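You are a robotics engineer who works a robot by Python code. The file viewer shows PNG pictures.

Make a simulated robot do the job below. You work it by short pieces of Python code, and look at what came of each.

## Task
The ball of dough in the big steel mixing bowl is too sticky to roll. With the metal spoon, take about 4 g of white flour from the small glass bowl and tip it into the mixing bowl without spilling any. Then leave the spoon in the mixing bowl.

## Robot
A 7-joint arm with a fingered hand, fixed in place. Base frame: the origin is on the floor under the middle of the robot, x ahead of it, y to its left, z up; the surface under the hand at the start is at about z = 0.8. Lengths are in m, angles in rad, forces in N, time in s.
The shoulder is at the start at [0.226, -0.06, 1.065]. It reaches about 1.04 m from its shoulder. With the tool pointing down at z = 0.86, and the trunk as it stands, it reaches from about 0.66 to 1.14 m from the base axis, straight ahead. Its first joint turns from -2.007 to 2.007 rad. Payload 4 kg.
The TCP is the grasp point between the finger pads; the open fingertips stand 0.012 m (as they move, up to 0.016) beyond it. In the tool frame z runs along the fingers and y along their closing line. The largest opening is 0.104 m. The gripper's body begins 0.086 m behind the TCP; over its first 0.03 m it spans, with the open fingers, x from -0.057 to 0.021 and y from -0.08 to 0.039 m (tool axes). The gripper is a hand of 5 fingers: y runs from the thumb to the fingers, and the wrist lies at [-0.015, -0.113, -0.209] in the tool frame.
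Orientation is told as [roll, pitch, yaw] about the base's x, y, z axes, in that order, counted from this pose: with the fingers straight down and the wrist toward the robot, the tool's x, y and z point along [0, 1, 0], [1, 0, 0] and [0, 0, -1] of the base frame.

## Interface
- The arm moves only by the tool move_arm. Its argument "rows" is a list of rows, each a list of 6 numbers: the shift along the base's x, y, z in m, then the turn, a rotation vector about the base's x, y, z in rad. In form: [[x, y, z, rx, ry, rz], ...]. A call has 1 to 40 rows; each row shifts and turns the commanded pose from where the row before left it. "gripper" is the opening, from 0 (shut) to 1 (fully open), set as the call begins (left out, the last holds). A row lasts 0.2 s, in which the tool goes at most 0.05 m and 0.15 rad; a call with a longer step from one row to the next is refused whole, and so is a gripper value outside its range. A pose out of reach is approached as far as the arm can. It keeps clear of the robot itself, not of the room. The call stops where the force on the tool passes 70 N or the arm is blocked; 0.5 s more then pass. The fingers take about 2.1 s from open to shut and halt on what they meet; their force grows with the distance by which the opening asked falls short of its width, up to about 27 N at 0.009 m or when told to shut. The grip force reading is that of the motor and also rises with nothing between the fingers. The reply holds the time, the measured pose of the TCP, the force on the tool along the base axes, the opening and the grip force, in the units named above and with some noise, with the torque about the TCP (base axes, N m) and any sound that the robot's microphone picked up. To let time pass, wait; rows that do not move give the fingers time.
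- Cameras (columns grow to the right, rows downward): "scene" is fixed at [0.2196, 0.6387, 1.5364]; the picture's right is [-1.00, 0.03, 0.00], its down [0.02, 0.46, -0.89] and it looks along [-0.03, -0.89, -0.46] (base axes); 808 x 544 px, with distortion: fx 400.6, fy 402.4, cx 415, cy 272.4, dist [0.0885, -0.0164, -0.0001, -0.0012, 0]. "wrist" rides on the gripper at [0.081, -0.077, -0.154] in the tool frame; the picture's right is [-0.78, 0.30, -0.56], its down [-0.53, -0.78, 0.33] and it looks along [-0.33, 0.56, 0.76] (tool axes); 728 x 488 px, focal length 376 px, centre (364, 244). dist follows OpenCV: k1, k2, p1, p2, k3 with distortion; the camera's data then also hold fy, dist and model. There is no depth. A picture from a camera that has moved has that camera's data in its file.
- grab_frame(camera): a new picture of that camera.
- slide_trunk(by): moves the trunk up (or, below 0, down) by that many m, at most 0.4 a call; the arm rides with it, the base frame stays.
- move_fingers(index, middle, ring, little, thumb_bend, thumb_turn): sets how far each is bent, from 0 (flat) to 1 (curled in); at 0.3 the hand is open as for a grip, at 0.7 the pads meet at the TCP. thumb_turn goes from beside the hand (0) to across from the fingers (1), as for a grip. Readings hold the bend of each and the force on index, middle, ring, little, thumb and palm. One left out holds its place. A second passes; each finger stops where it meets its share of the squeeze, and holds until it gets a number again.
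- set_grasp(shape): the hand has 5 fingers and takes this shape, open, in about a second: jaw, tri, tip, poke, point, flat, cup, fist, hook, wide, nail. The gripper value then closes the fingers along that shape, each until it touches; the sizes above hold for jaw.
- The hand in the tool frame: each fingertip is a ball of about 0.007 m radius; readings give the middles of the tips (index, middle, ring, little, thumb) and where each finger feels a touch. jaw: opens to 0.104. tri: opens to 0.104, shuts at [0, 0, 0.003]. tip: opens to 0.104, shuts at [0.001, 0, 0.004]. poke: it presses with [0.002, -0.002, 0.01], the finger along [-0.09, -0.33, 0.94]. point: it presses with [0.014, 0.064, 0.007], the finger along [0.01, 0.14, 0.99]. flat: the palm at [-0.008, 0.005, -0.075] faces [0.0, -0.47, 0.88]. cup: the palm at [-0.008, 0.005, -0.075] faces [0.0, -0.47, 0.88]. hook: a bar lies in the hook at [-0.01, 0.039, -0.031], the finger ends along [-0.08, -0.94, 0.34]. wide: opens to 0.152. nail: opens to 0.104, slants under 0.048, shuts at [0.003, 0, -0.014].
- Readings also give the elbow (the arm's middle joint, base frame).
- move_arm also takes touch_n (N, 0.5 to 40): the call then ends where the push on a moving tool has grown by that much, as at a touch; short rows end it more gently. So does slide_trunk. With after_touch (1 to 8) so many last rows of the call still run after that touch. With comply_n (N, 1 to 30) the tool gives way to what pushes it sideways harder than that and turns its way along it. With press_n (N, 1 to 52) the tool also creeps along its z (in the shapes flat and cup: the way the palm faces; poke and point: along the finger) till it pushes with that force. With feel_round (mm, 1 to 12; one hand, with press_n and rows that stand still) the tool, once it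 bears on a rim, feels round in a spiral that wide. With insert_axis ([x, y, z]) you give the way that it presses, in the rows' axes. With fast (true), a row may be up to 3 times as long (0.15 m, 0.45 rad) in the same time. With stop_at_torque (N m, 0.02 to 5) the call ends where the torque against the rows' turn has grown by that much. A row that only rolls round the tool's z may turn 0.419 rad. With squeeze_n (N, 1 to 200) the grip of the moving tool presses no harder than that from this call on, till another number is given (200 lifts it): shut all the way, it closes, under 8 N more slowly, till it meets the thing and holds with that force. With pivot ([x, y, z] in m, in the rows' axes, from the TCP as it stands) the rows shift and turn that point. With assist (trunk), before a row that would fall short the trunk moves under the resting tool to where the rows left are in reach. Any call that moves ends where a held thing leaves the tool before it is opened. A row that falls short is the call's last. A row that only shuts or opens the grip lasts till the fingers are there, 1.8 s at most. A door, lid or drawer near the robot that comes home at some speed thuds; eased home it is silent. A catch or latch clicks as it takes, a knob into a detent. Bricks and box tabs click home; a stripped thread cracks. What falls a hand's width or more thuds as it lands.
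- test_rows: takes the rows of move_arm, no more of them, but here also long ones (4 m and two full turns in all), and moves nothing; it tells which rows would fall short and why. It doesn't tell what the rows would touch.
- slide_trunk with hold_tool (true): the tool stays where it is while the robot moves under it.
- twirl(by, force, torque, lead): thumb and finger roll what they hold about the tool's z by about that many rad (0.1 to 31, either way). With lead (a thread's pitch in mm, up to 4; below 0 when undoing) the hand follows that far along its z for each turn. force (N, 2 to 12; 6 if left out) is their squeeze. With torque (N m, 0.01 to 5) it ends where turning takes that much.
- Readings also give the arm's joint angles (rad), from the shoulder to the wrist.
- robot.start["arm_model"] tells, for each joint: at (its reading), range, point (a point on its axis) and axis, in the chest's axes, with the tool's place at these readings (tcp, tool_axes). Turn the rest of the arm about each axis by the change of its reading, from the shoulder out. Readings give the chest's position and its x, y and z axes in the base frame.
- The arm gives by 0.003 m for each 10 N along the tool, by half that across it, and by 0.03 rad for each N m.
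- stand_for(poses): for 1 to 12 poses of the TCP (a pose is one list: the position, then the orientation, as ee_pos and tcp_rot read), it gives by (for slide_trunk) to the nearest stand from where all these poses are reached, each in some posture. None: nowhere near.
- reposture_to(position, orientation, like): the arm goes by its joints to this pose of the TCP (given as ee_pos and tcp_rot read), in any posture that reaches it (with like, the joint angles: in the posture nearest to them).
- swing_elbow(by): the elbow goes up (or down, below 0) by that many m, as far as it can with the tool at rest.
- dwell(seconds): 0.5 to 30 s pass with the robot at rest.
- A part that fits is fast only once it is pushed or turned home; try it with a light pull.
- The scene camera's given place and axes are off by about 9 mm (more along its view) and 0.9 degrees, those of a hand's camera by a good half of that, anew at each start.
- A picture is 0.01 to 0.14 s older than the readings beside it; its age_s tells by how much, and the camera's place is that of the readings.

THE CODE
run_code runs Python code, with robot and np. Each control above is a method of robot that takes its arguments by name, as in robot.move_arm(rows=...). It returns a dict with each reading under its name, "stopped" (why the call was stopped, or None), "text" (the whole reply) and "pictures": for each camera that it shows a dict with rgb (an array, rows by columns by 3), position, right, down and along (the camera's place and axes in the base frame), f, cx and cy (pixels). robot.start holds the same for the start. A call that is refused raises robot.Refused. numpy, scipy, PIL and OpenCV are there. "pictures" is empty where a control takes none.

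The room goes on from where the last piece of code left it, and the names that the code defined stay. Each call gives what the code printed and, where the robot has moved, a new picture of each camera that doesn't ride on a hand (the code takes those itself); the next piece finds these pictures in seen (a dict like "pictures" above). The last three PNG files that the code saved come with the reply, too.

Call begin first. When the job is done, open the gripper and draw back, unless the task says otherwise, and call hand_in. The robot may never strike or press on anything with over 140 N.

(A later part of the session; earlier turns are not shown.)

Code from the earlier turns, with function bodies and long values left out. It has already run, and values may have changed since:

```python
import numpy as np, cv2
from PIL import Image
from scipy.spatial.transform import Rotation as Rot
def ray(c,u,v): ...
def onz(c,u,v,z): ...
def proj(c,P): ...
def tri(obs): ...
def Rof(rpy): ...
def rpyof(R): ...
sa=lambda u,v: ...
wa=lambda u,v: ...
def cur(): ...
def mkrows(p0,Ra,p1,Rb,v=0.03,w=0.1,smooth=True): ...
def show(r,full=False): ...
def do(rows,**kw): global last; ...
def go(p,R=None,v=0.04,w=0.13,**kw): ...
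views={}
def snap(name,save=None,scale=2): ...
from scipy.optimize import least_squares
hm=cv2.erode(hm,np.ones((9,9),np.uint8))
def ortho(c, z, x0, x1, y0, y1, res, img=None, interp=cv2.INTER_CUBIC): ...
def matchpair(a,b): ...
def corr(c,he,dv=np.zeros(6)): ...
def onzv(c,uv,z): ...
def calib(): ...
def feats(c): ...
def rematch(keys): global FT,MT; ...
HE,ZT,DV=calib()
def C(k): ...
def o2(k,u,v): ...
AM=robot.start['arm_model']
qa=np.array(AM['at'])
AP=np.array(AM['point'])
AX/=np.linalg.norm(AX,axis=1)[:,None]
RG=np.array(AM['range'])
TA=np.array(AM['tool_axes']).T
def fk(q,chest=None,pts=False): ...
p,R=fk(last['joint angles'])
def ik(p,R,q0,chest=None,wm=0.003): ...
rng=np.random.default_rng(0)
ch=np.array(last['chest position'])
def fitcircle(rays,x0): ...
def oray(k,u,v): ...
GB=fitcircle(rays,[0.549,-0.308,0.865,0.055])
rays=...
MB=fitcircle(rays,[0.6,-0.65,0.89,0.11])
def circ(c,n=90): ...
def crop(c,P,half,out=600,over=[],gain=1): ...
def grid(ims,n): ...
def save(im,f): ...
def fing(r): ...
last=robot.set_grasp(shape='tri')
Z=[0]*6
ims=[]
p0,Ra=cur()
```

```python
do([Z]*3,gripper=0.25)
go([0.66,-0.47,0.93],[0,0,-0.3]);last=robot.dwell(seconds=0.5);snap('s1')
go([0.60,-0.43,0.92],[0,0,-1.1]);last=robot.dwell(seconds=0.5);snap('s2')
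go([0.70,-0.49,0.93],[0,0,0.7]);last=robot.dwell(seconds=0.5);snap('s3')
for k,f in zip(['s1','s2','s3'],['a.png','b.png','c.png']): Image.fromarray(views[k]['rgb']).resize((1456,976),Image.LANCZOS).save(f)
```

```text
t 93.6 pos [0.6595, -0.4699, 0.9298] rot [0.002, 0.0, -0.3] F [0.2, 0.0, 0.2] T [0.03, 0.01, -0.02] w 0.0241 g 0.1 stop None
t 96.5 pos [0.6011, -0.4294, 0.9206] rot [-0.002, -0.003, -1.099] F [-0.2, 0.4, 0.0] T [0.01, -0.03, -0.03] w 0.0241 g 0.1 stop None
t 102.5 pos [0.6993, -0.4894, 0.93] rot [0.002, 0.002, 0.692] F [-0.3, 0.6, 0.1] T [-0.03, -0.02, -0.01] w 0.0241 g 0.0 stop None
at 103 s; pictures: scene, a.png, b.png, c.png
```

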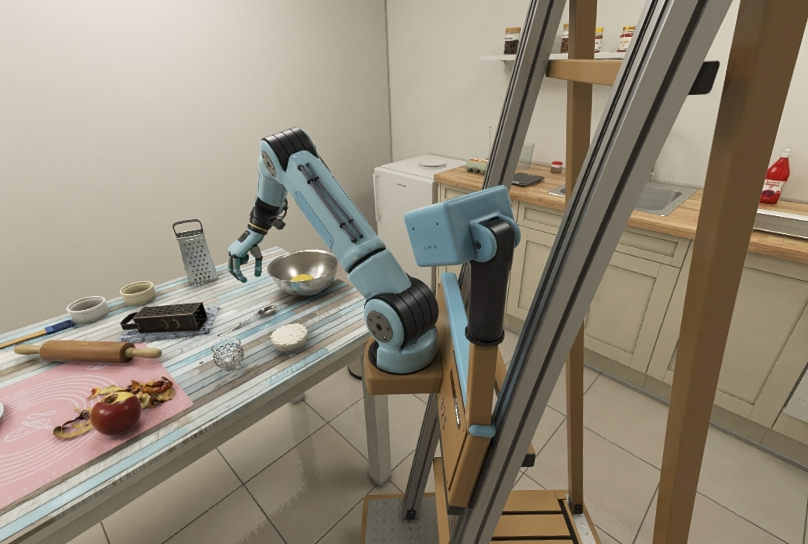

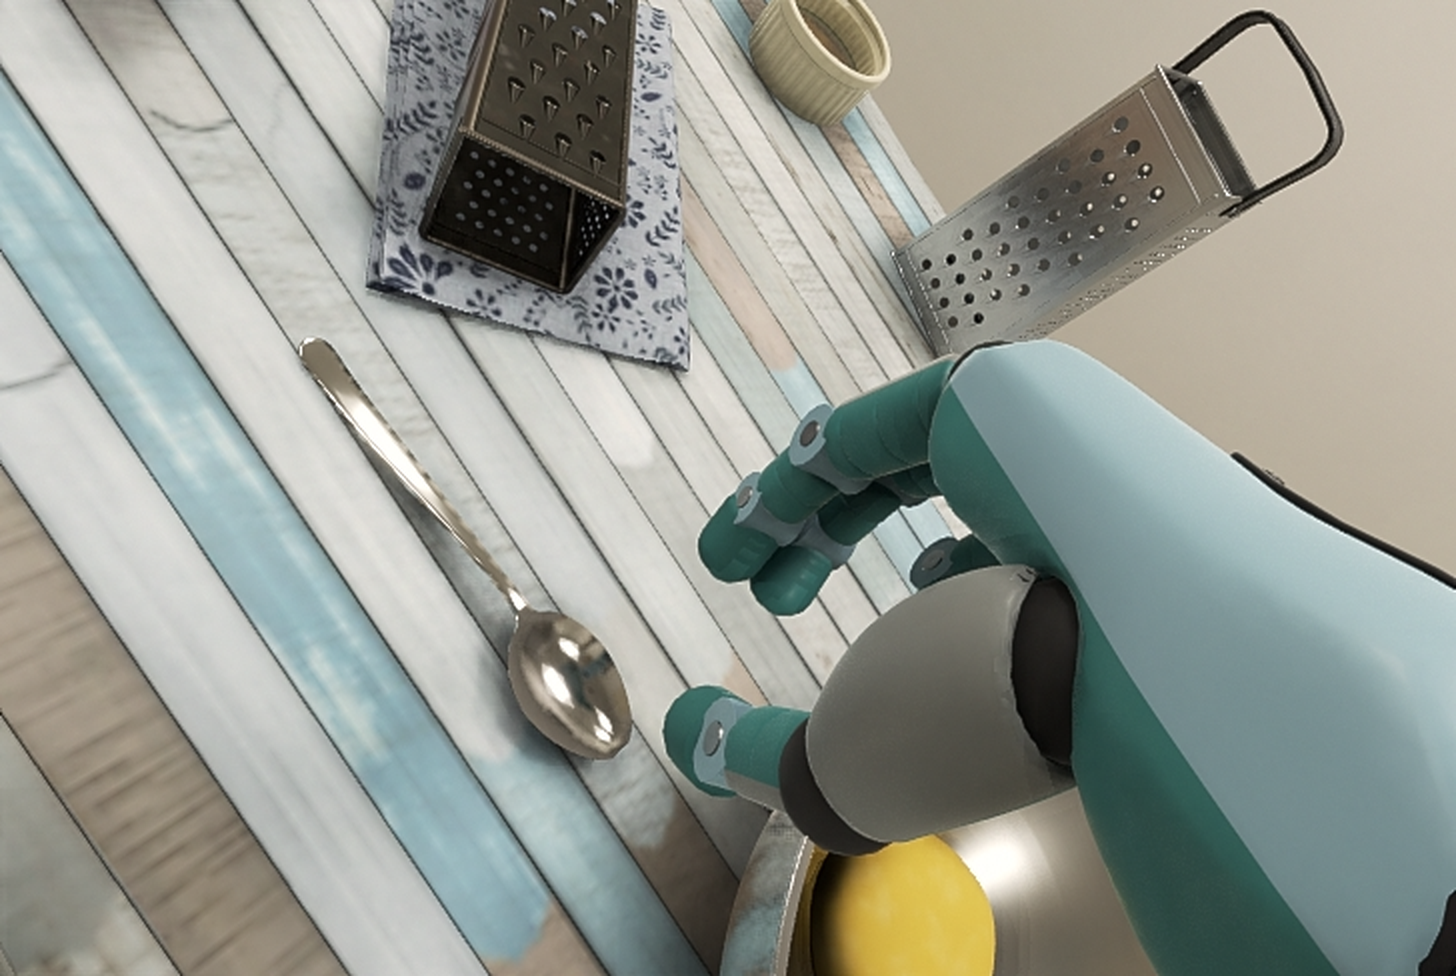

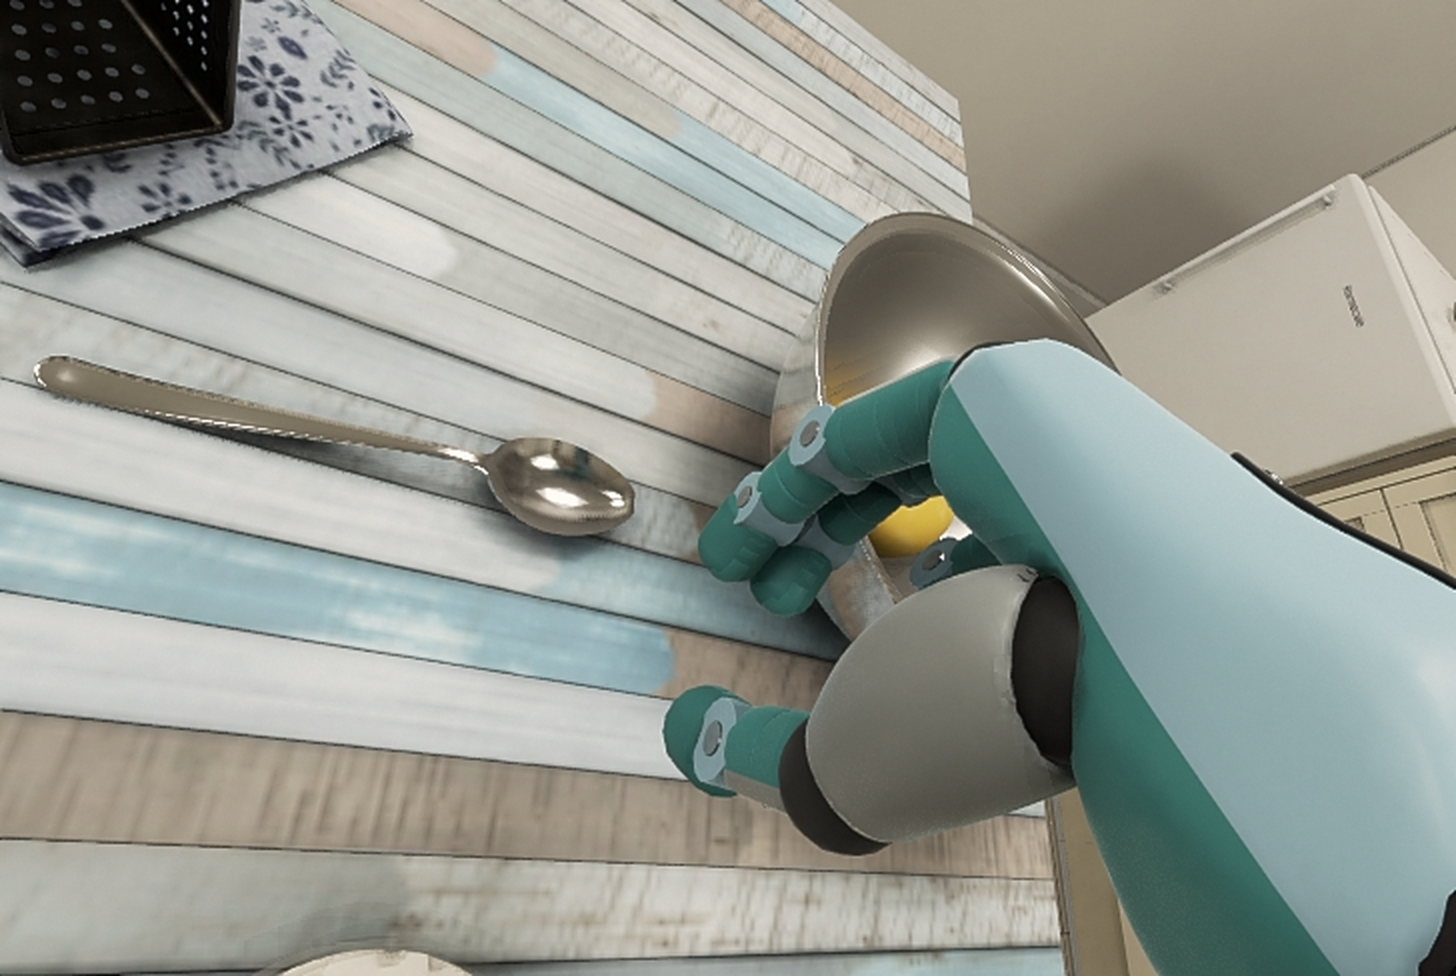

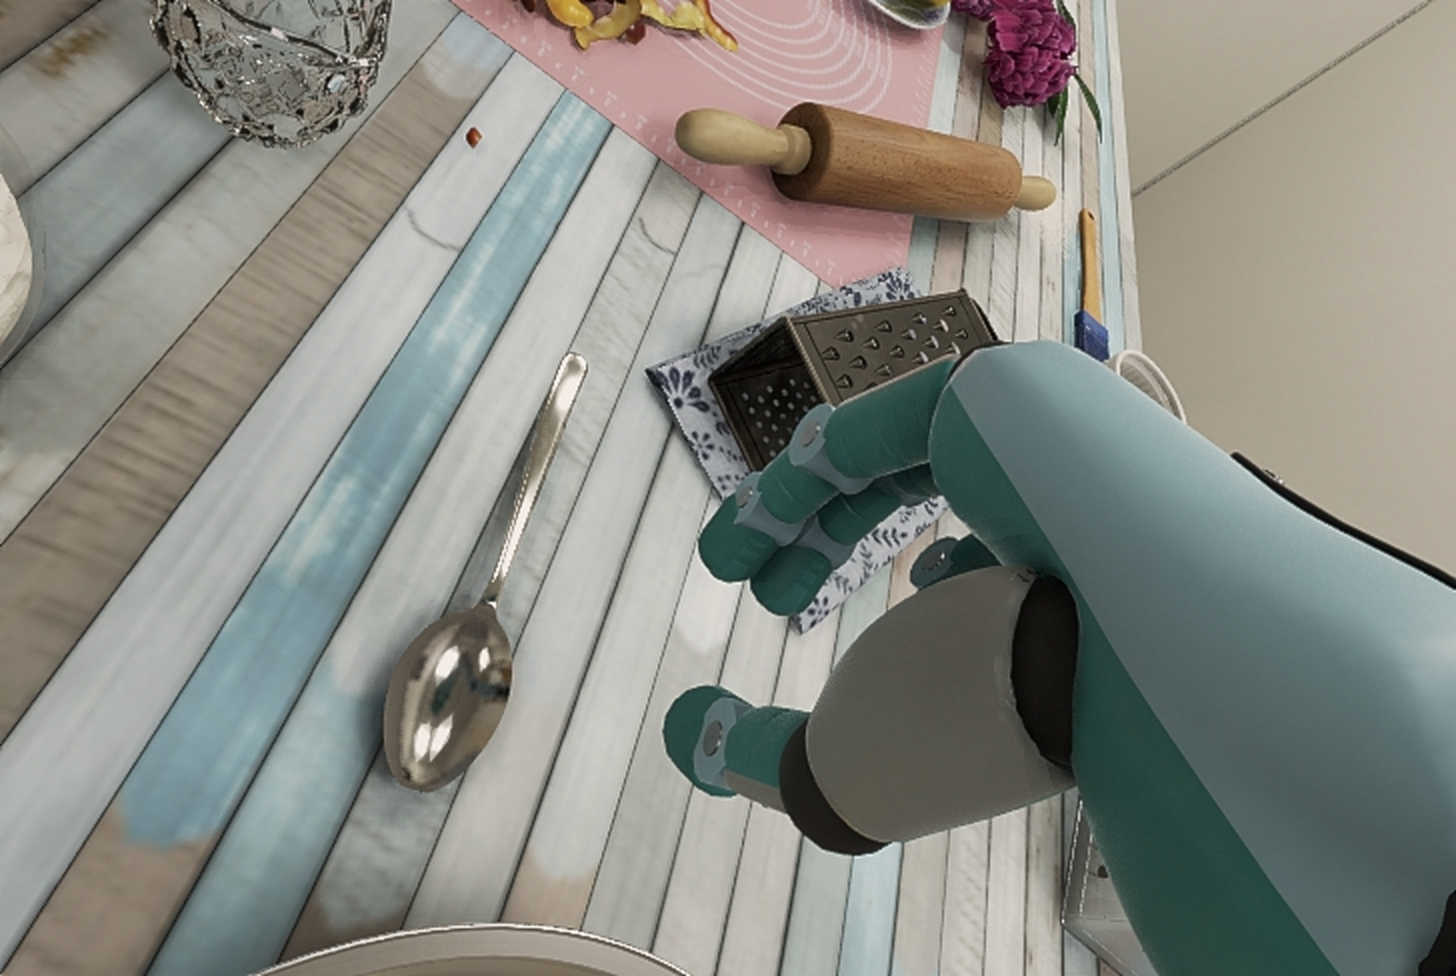

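```python
YG=np.radians(136.6)
p0,Ra=cur()
print(robot.test_rows(rows=mkrows(p0,Ra,[0.716,-0.418,0.94],Rof([0,0,YG]),0.04,0.13))['text'])
go([0.72,-0.45,0.94],[0,0,1.55]);last=robot.dwell(seconds=0.5);snap('s4','a.png');print(last['joint angles'])
go([0.716,-0.418,0.92],[0,0,YG]);last=robot.dwell(seconds=0.5);snap('s5','b.png');print(last['text'])
```

```text
every row is in reach
fingertips at the last pose, as now bent (base frame): [[0.695, -0.412, 0.936], [0.708, -0.399, 0.937], [0.738, -0.406, 0.995], [0.747, -0.399, 1.003], [0.732, -0.433, 0.937]]
t 105.3 pos [0.7202, -0.4515, 0.9399] rot [-0.003, -0.004, 1.555] F [0.0, -0.4, 0.4] T [-0.01, 0.0, 0.02] w 0.0241 g 0.1 stop None
[0.682, 0.93, -0.201, 1.127, 0.583, 1.618, -2.531]
t 108.2 pos [0.7171, -0.418, 0.9197] rot [0.0, -0.001, 2.382] F [1.0, 0.4, -0.5] T [0.04, 0.01, 0.02] w 0.0241 g 0.2 stop None
time: 108.7
ee_pos: [0.7172, -0.4179, 0.9197]
tcp_rot: [-0.002, -0.001, 2.382]
contact_force: [0.2, -0.2, 0.6]
mean force: [-0.33, 0.3, 0.07]
wrist_torque: [-0.01, -0.02, -0.01]
grip_width: 0.0241
grasp_force: 0.0
shape: tri
bend: [0.6, 0.6, 0.95, 0.96, 0.61, 1.0]
finger forces: [0.0, 0.0, 0.1, 0.0, 0.1, 0.0]
fingertips: [[0.0099, 0.02, 0.004], [-0.0091, 0.0201, 0.0039], [-0.0248, -0.0067, -0.0545], [-0.0358, -0.0084, -0.0614], [0.0, -0.0216, 0.0031]]
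joint angles: [0.7, 0.965, 0.138, 1.105, -0.005, 1.716, -2.965]
elbow: [0.5135, -0.2959, 1.2728]
trunk travel left (down, up): [-0.6, 0.31]
chest position: [0.2273, -0.0005, 1.0633]
chest axes: [[1.0, 0.0, -0.0011], [0.0, 1.0, 0.001], [0.0011, -0.001, 1.0]]
at 109 s; pictures: scene, a.png, b.png
```

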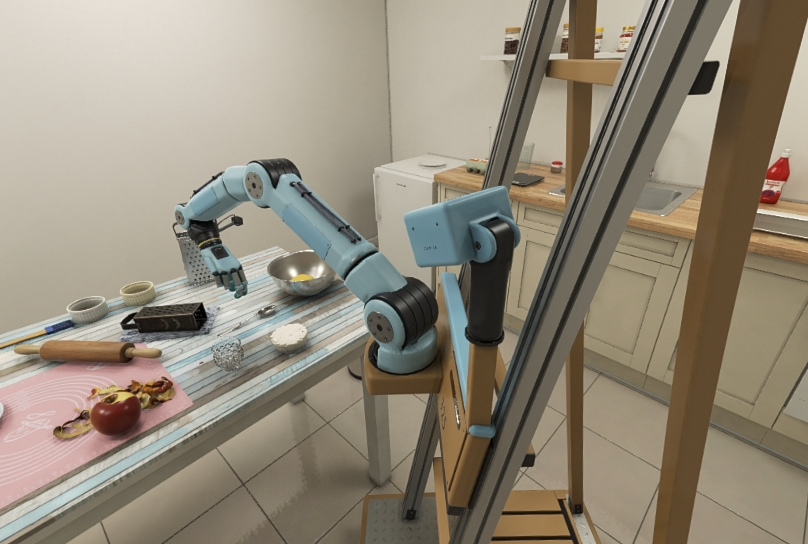

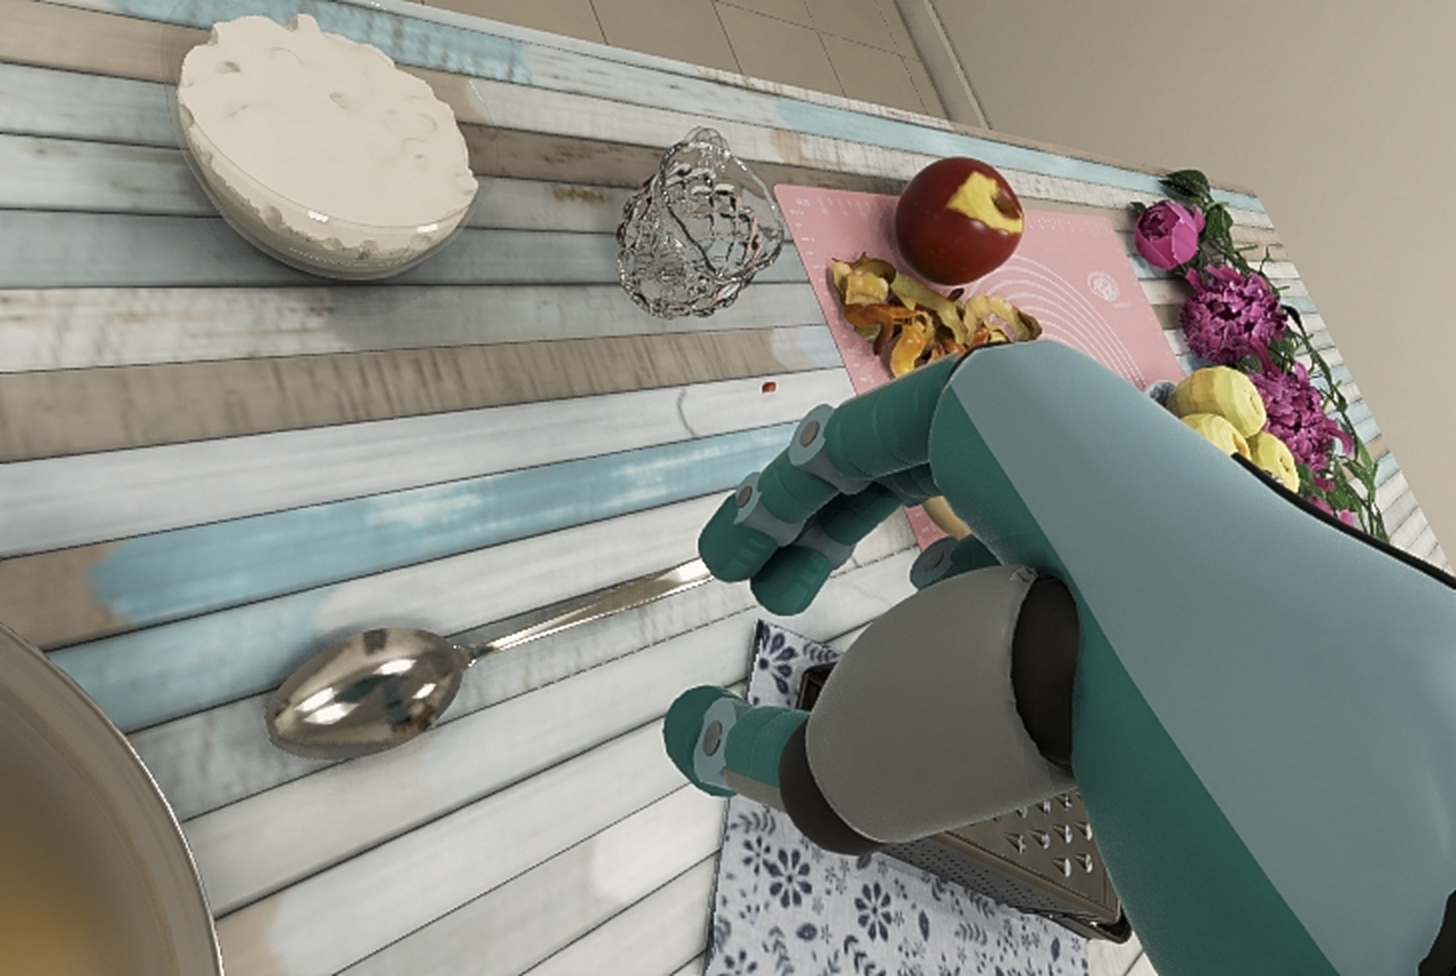

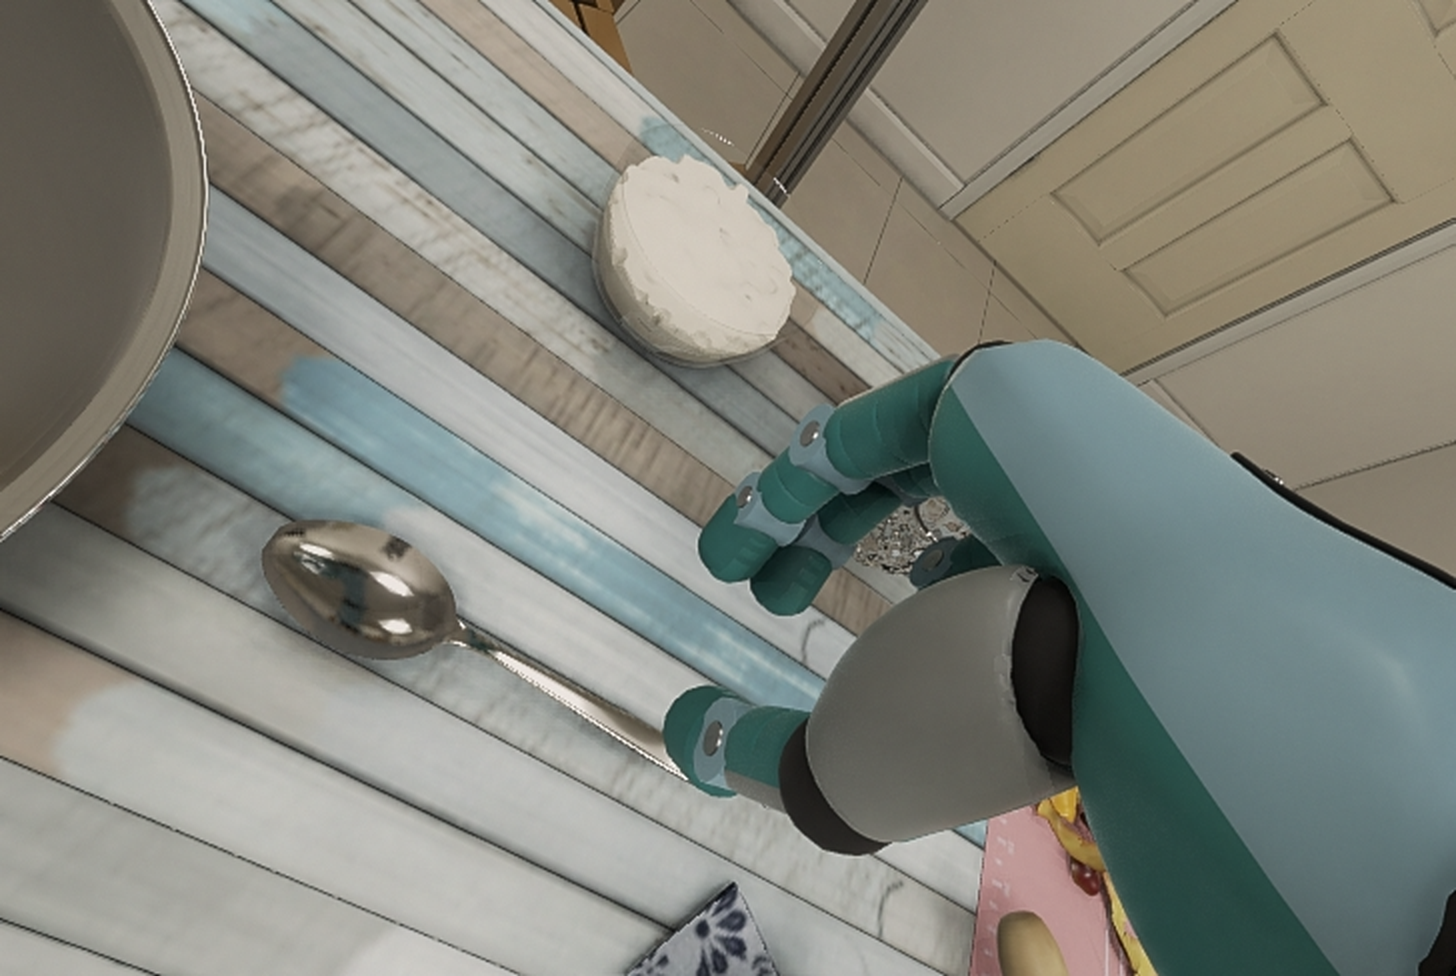

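```python
hm2=hm.copy()
cv2.fillPoly(hm2,[(np.array([(680,520),(790,390),(960,330),(960,900),(800,880),(640,780),(650,670)])/2).astype(np.int32)],0)
hm1=hm.copy()
def feats(c):
    h=hm1 if c.get('open',False) else hm2
    im,uv=ortho(c,ZT,0.35,1.1,-0.9,0.05,0.001);m,_=ortho(c,ZT,0.35,1.1,-0.9,0.05,0.001,h,cv2.INTER_NEAREST)
    m=cv2.erode(m,np.ones((15,15),np.uint8))
    return cv2.cvtColor(im,cv2.COLOR_RGB2GRAY),m,uv
for k in views:
    if k[0]=='v': views[k]['open']=True
rematch(list(views));HE,ZT,DV=calib()
HEND=tri([o2('v1',388,410),o2('v2',134,432),o2('v3',728,463),o2('v4',748,383),o2('v5',500,227),o2('s1',305,340),o2('s2',33,370),o2('s3',578,352)]);print(HEND)
NECK=tri([o2('v1',477,646),o2('v2',415,585),o2('v5',690,367),o2('s1',526,612),o2('s2',486,463),o2('s3',488,603),o2('s4',461,659),o2('s5',454,630)]);print(NECK)
TIP=tri([o2('v1',512,780),o2('v2',529,655),o2('v3',702,767),o2('s1',615,755),o2('s2',634,505),o2('s3',412,789),o2('s4',268,733),o2('s5',266,543)]);print(TIP)
ax=TIP[0]-HEND[0];ax[2]=0;L=np.linalg.norm(ax);ax/=L;lat=np.cross([0,0,1],ax);print(L,np.degrees(np.arctan2(ax[1],ax[0])),(NECK[0]-TIP[0])@lat)
O=TIP[0].copy();O[2]=0
def planeimg(c,O,e1,e2,r1,r2,res):
    a=np.arange(r1[0],r1[1],res);b=np.arange(r2[1],r2[0],-res)
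    B,A=np.meshgrid(b,a,indexing='ij');P=O+A.reshape(-1,1)*e1+B.reshape(-1,1)*e2
    uv=proj(c,P).astype(np.float32).reshape(A.shape+(2,))
    return cv2.remap(c['rgb'],uv[...,0],uv[...,1],cv2.INTER_CUBIC)
ims=[]
for k in ['v3','v4','v5','s2']:
    im=planeimg(C(k),O,ax,np.array([0,0,1.]),(-0.2,0.01),(0.79,0.85),0.00015)
    for z in np.arange(0.80,0.85,0.01): im[int((0.85-z)/0.00015),::6]=(255,0,0)
    for s in np.arange(-0.19,0.01,0.01): im[::6,int((s+0.2)/0.00015)]=(0,0,255)
    ims.append(im);print(k,(C(k)['position']-O)@lat,(C(k)['position']-O)@ax,C(k)['position'][2])
save(np.vstack(ims),'a.png')
ims=[]
for k in ['v1','s1','s3','s4','s5']:
    im=planeimg(C(k),O+[0,0,0.822],ax,lat,(-0.2,0.01),(-0.025,0.025),0.00015)
    for z in np.arange(-0.02,0.025,0.01): im[int((0.025-z)/0.00015),::6]=(255,0,0)
    for s in np.arange(-0.19,0.01,0.01): im[::6,int((s+0.2)/0.00015)]=(0,0,255)
    ims.append(im);print(k,(C(k)['position']-O)@lat,(C(k)['position']-O)@ax,C(k)['position'][2])
save(np.vstack(ims),'b.png')
```

```text
he [ 0.0002 -0.0033  0.002  -0.0026 -0.0038 -0.0015] z 0.8063597070190774 med 0.38565329274146143
[[-0.0006 -0.0002 -0.0003 -0.0005  0.0005  0.0002]
 [-0.0001 -0.0008  0.0008 -0.0011  0.      0.0014]
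 [-0.0005  0.0004  0.      0.0012  0.0012  0.0013]
 [ 0.0005  0.0005  0.     -0.0004  0.0005 -0.0009]
 [ 0.0001 -0.0003  0.0007  0.0004 -0.0002 -0.0011]
 [-0.0006 -0.0007 -0.001   0.0012 -0.0017  0.0016]
 [-0.0004 -0.0001 -0.0006  0.0004  0.0006 -0.0012]
 [ 0.0007  0.0003 -0.0005  0.0009  0.002  -0.0012]
 [ 0.0002  0.0005  0.0001  0.     -0.0015 -0.0009]
 [ 0.0002 -0.0002 -0.0003 -0.001  -0.001   0.0005]
 [ 0.0003 -0.0004  0.0004  0.0002 -0.0005 -0.0004]
 [ 0.0002  0.001   0.0005  0.0014  0.001   0.0007]]
sd [0.0022 0.0014 0.003  0.0011 0.0008 0.0015 0.004 ]
(array([ 0.7712, -0.3584,  0.8093]), array([0.0015, 0.0004, 0.0009, 0.0006, 0.0003, 0.0002, 0.0007, 0.001 ]))
(array([ 0.6859, -0.4514,  0.8231]), array([0.001 , 0.0004, 0.0007, 0.0004, 0.0005, 0.0015, 0.0017, 0.0006]))
(array([ 0.6441, -0.4962,  0.8187]), array([0.0023, 0.0007, 0.0029, 0.0021, 0.0005, 0.0004, 0.0008, 0.0011]))
0.18753708314396617 -132.66941265564674 0.00031321240227478976
v3 -0.2119669445080781 0.053788384779289364 1.1735223238736907
v4 -0.2915232544894585 -0.004836859755762938 1.1422619391852655
v5 -0.2925507574607735 -0.1263898810561955 1.1457901533091517
s2 -0.11666808438899146 -0.12356715373789137 1.0743810238679938
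v1 -0.1151993752112476 -0.0419637821932326 1.1744329118589212
s1 -0.10756337722184027 -0.07295992102929827 1.083886356736656
s3 -0.05406993800200443 0.019678031559981036 1.0850017270773131
s4 0.013113169883531707 0.024858795861055986 1.0949248645206593
s5 0.07278594328850677 -0.022324787200069057 1.0744091039226364
at 109 s; pictures: a.png, b.png
```

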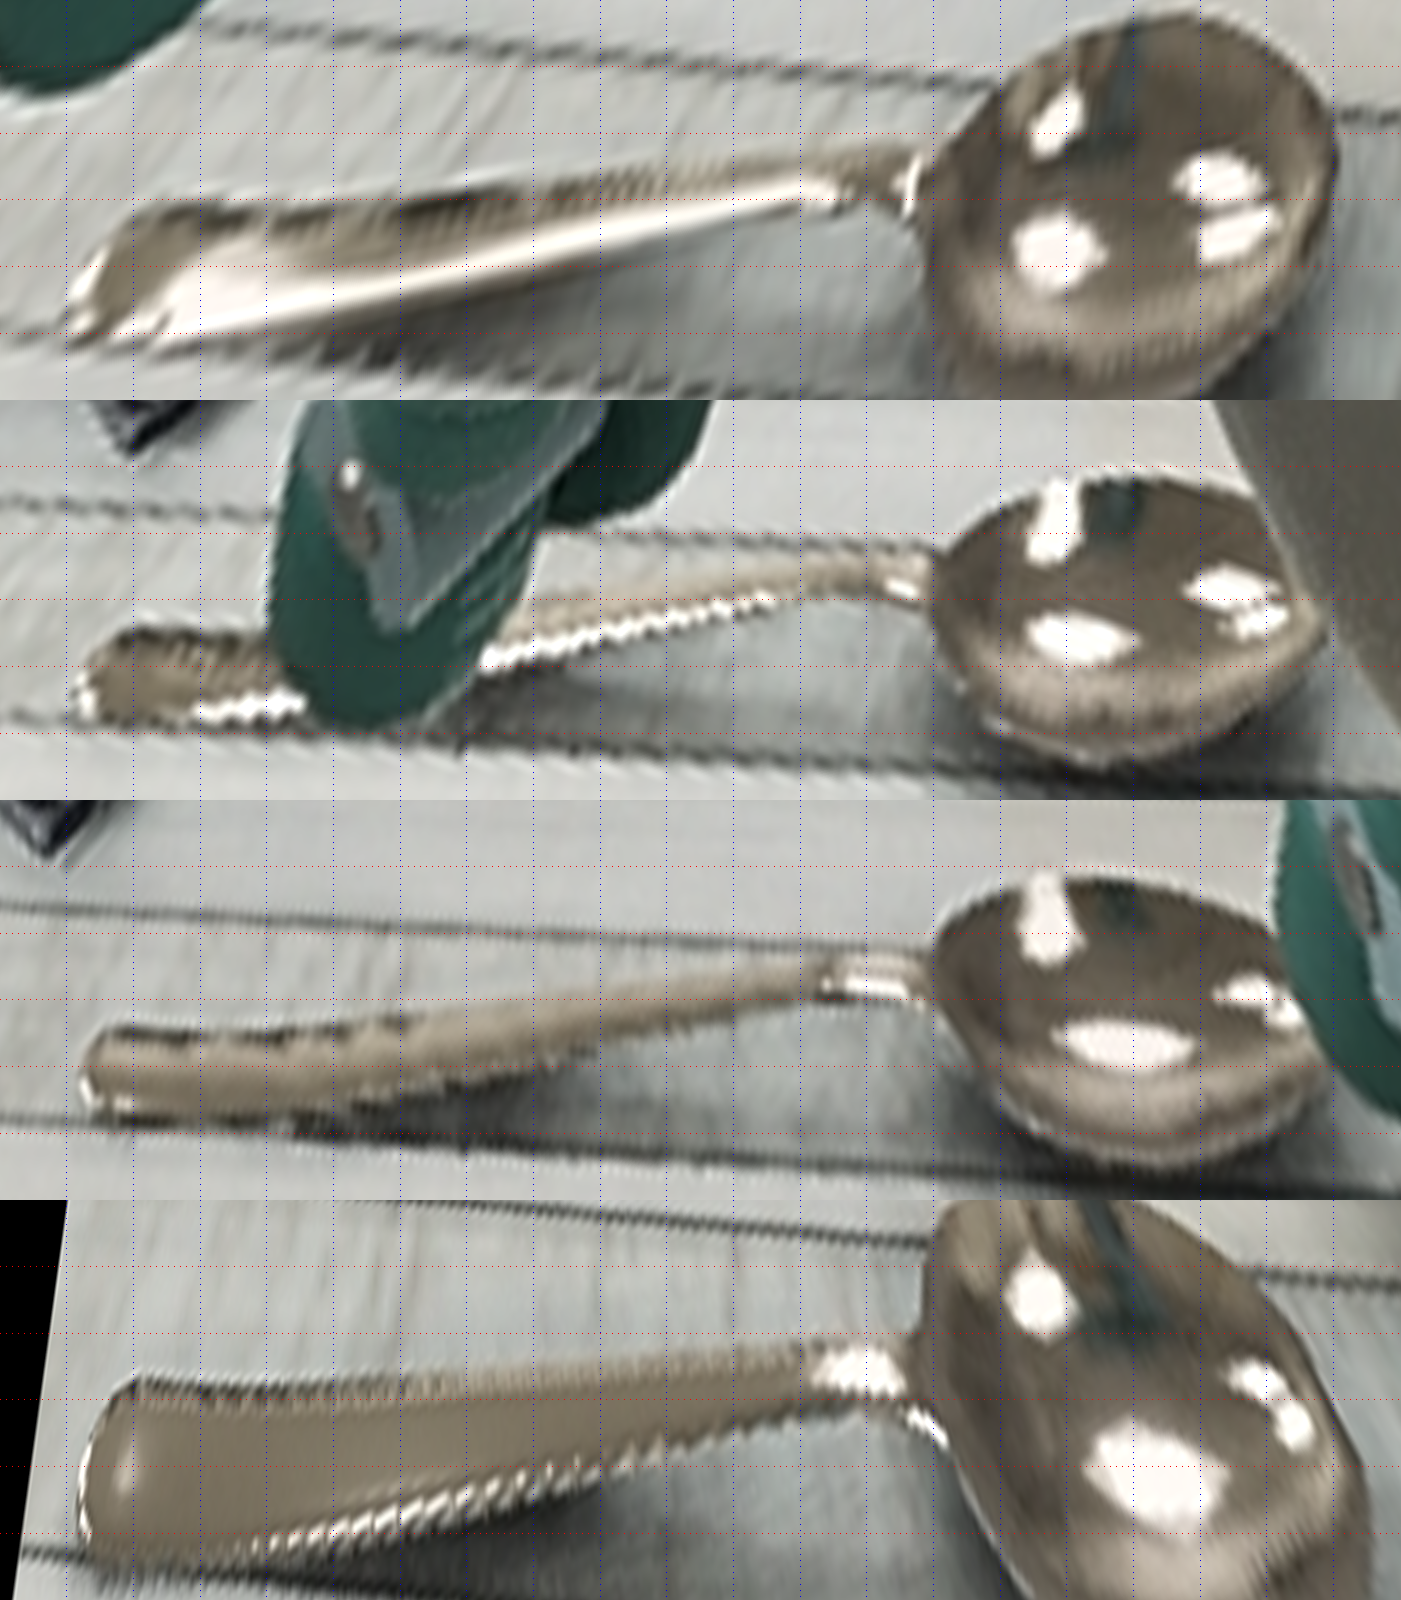

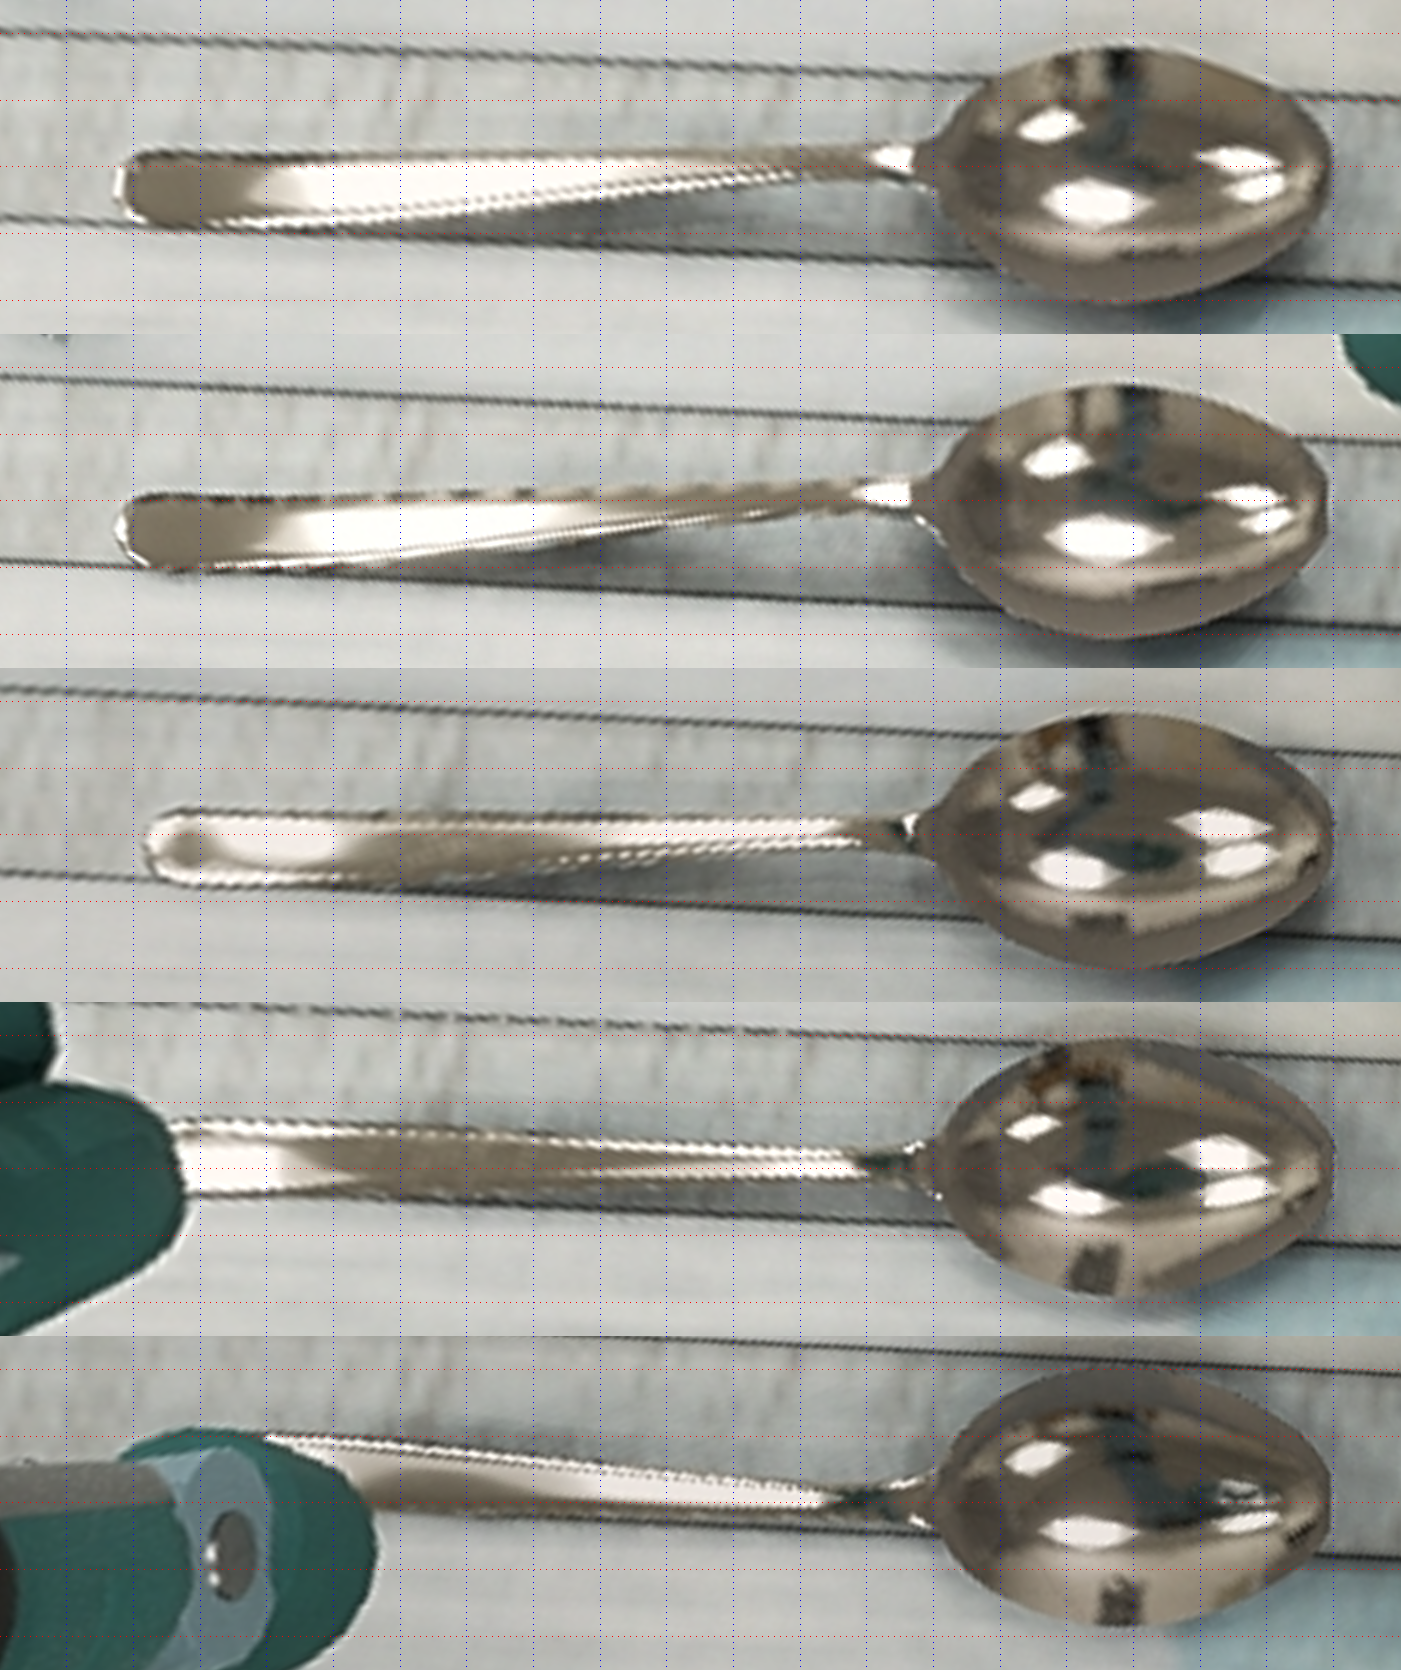

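```python
last=robot.swing_elbow(by=-0.03);print(last['joint angles'],last['elbow']);show(last)
YG=np.arctan2(ax[1],ax[0])-np.pi/2+2*np.pi
G=O-0.11*ax;print(G,YG)
go([G[0],G[1],0.845],[0,0,YG],v=0.02);last=robot.dwell(seconds=0.5);show(last);print(last['joint angles'])
c=snap('g0');
sp=np.array([O+s*ax+[0,0,z] for s,z in [(0,0.819),(-0.06,0.823),(-0.072,0.8245),(-0.1,0.82),(-0.11,0.818),(-0.12,0.8155),(-0.14,0.811)]])
save(crop(C('g0'),(290,300),170,1100,[sp]),'a.png')
```

```text
[0.937, 1.049, 0.653, 1.105, -0.335, 1.758, -2.721] [0.475, -0.3534, 1.2467]
t 110.2 pos [0.7174, -0.4178, 0.92] rot [-0.002, -0.001, 2.382] F [0.0, -0.9, 0.6] T [-0.02, -0.01, 0.0] w 0.0241 g 0.0 stop None
[ 0.7187 -0.4154  0.    ] 2.3968709128566204
t 112.0 pos [0.7183, -0.4153, 0.8452] rot [0.005, 0.0, 2.396] F [-0.5, -0.2, -0.3] T [0.0, -0.01, -0.02] w 0.0241 g 0.0 stop None
t 112.5 pos [0.718, -0.4153, 0.8448] rot [0.005, 0.0, 2.396] F [0.2, 0.3, 0.1] T [0.01, -0.04, -0.02] w 0.0241 g 0.1 stop None
[0.922, 1.14, 0.621, 1.129, -0.377, 1.649, -2.73]
at 112 s; pictures: scene, a.png
```

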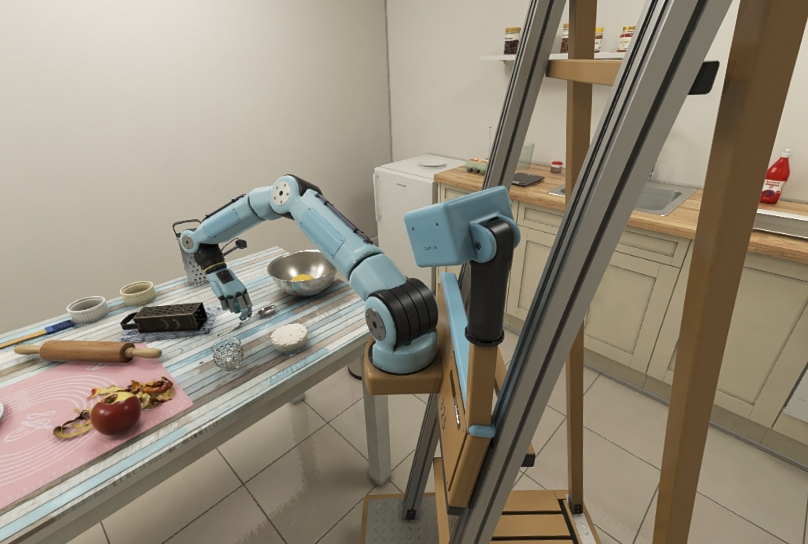

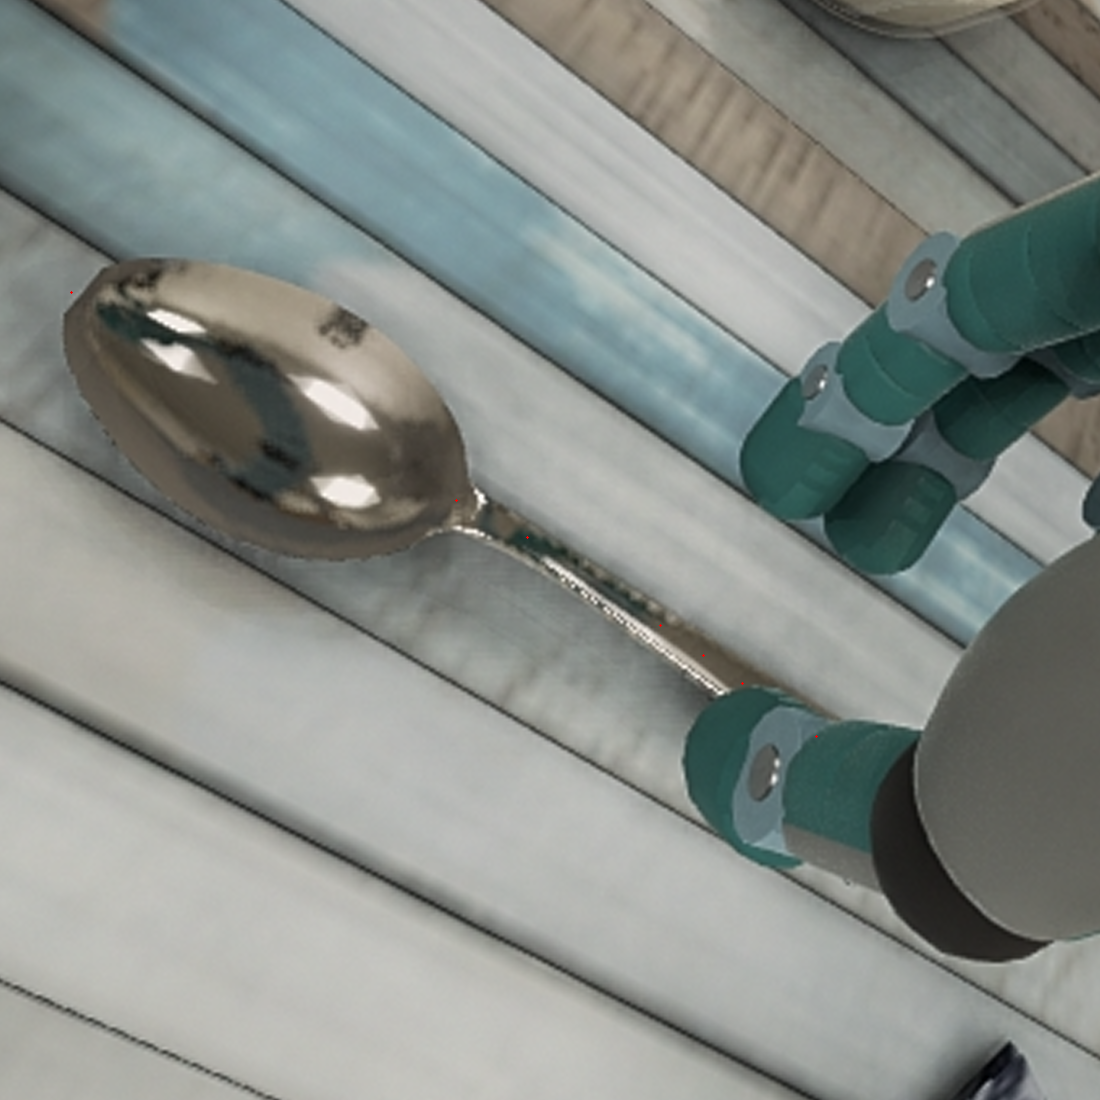

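```python
do([[0,0,-0.004,0,0,0]]*4,touch_n=3);show(last)
do([[0,0,-0.001,0,0,0]]*18,touch_n=2.5);show(last,True)
c=snap('g1');save(crop(C('g1'),(290,300),170,1100,[sp]),'a.png')
```

```text
t 113.7 pos [0.7167, -0.415, 0.8284] rot [0.005, 0.0, 2.396] F [-0.1, 0.7, 0.3] T [-0.01, 0.02, -0.03] w 0.0241 g 0.0 stop None
time: 117.7
ee_pos: [0.7183, -0.4157, 0.8133]
tcp_rot: [0.003, 0.0, 2.396]
contact_force: [0.3, 0.5, 1.6]
wrist_torque: [-0.01, -0.03, -0.01]
grip_width: 0.0245
grasp_force: 0.1
shape: tri
bend: [0.6, 0.6, 0.95, 0.96, 0.61, 1.0]
finger forces: [0.0, 0.0, 0.0, 0.1, 1.4, 0.0]
fingertips: [[0.0099, 0.02, 0.004], [-0.0091, 0.0201, 0.0039], [-0.0248, -0.0067, -0.0545], [-0.0358, -0.0084, -0.0614], [0.0003, -0.0196, 0.0031]]
touch: [-, -, -, -, [0.0038, -0.0243, 0.0113]]
joint angles: [0.913, 1.187, 0.607, 1.121, -0.393, 1.609, -2.735]
elbow: [0.4923, -0.3674, 1.1943]
joints allow a turn about the tool's z of: [6.283, -0.698]
trunk travel left (down, up): [-0.6, 0.31]
chest position: [0.2272, -0.0006, 1.0632]
chest axes: [[1.0, 0.0, -0.001], [0.0, 1.0, 0.001], [0.001, -0.001, 1.0]]
at 118 s; pictures: scene, a.png
```

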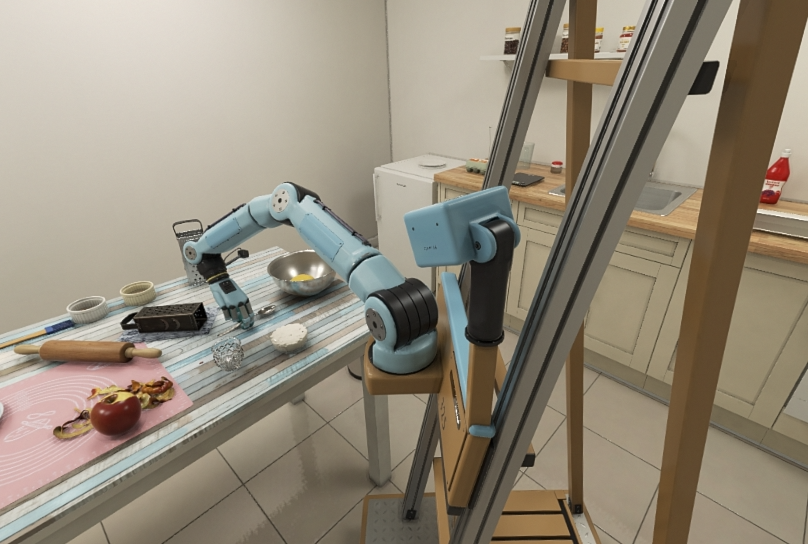

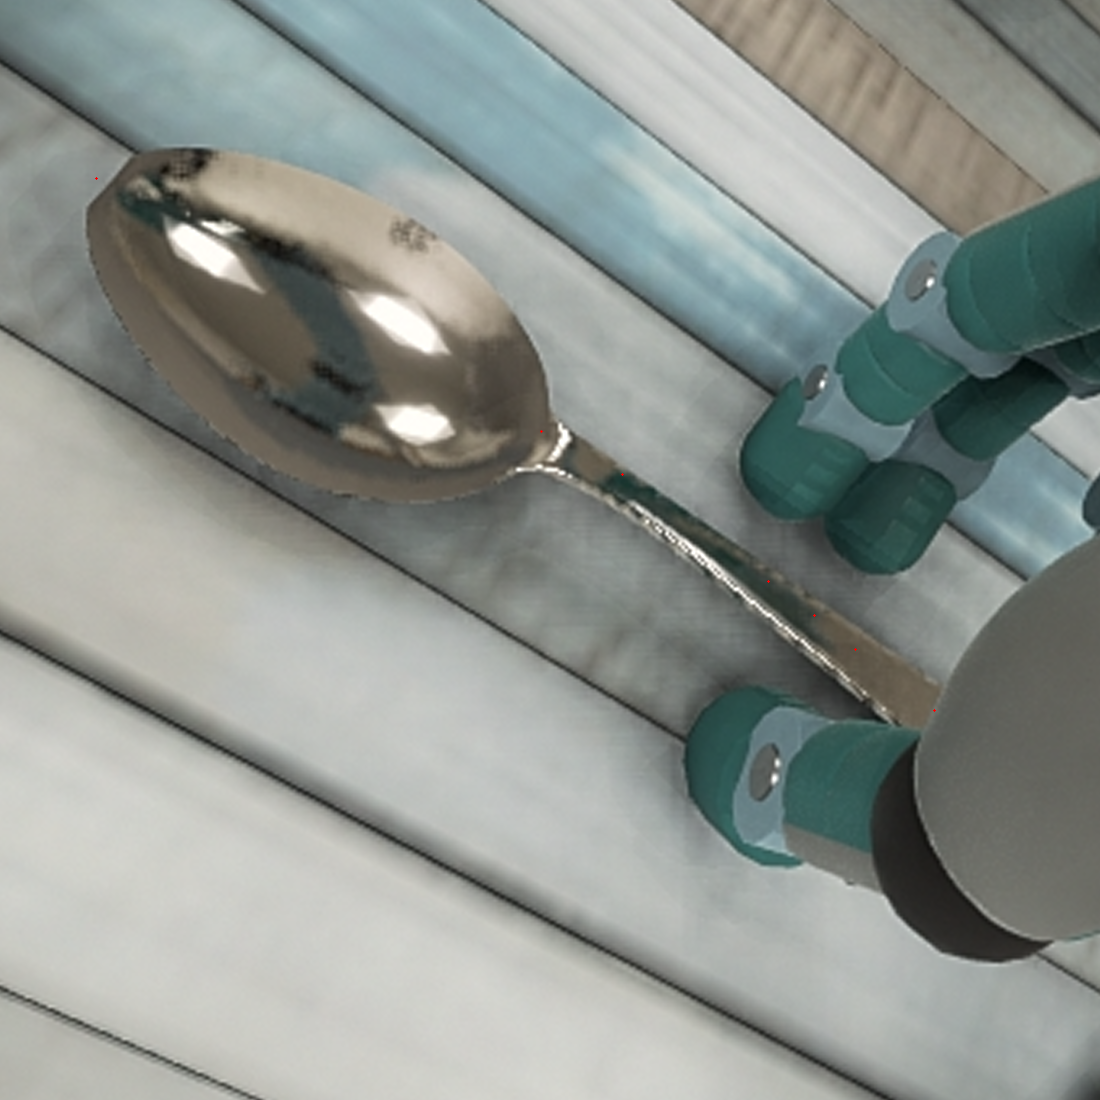

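```python
c=views['g1'];M=np.c_[c['right'],c['down'],c['along']]
dz=0.8015-ZT
HE0=HE.copy();HE[:3]+=M.T@np.array([0,0,dz]);ZT=0.8015;print(HE,dz)
sp[:,2]+=dz;GB[2]+=dz;MB[2]+=dz
do([[0,0,0.0012,0,0,0],Z,Z]);show(last)
do([Z]*8,gripper=0,squeeze_n=7);show(last,True)
c=snap('g2');save(crop(C('g2'),(290,300),170,1100,[sp]),'a.png')
```

```text
[-0.0024 -0.0017  0.0057 -0.0026 -0.0038 -0.0015] -0.004859707019077453
t 118.3 pos [0.7181, -0.416, 0.8136] rot [0.005, 0.0, 2.396] F [0.0, 0.5, -0.7] T [-0.02, -0.02, 0.04] w 0.0259 g 0.1 stop None
time: 121.4
ee_pos: [0.7182, -0.4159, 0.8136]
tcp_rot: [0.005, 0.0, 2.396]
contact_force: [0.1, 0.3, 0.4]
mean force: [-0.01, -0.02, -0.06]
wrist_torque: [-0.04, 0.0, 0.0]
grip_width: 0.0002
grasp_force: 7.3
shape: tri
bend: [0.71, 0.71, 0.99, 1.0, 0.7, 1.0]
finger forces: [0.1, 0.0, 0.0, 0.1, 0.0, 0.0]
fingertips: [[0.0094, 0.0034, 0.0041], [-0.0091, 0.0041, 0.0029], [-0.024, -0.0061, -0.0612], [-0.0364, -0.0075, -0.0667], [0.0007, -0.0053, 0.0022]]
joint angles: [0.913, 1.185, 0.607, 1.122, -0.391, 1.609, -2.733]
elbow: [0.4923, -0.3674, 1.1943]
joints allow a turn about the tool's z of: [6.283, -0.698]
trunk travel left (down, up): [-0.6, 0.31]
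chest position: [0.2273, -0.0007, 1.0632]
chest axes: [[1.0, 0.0, -0.0011], [0.0, 1.0, 0.0011], [0.0011, -0.0011, 1.0]]
at 121 s; pictures: scene, a.png
```

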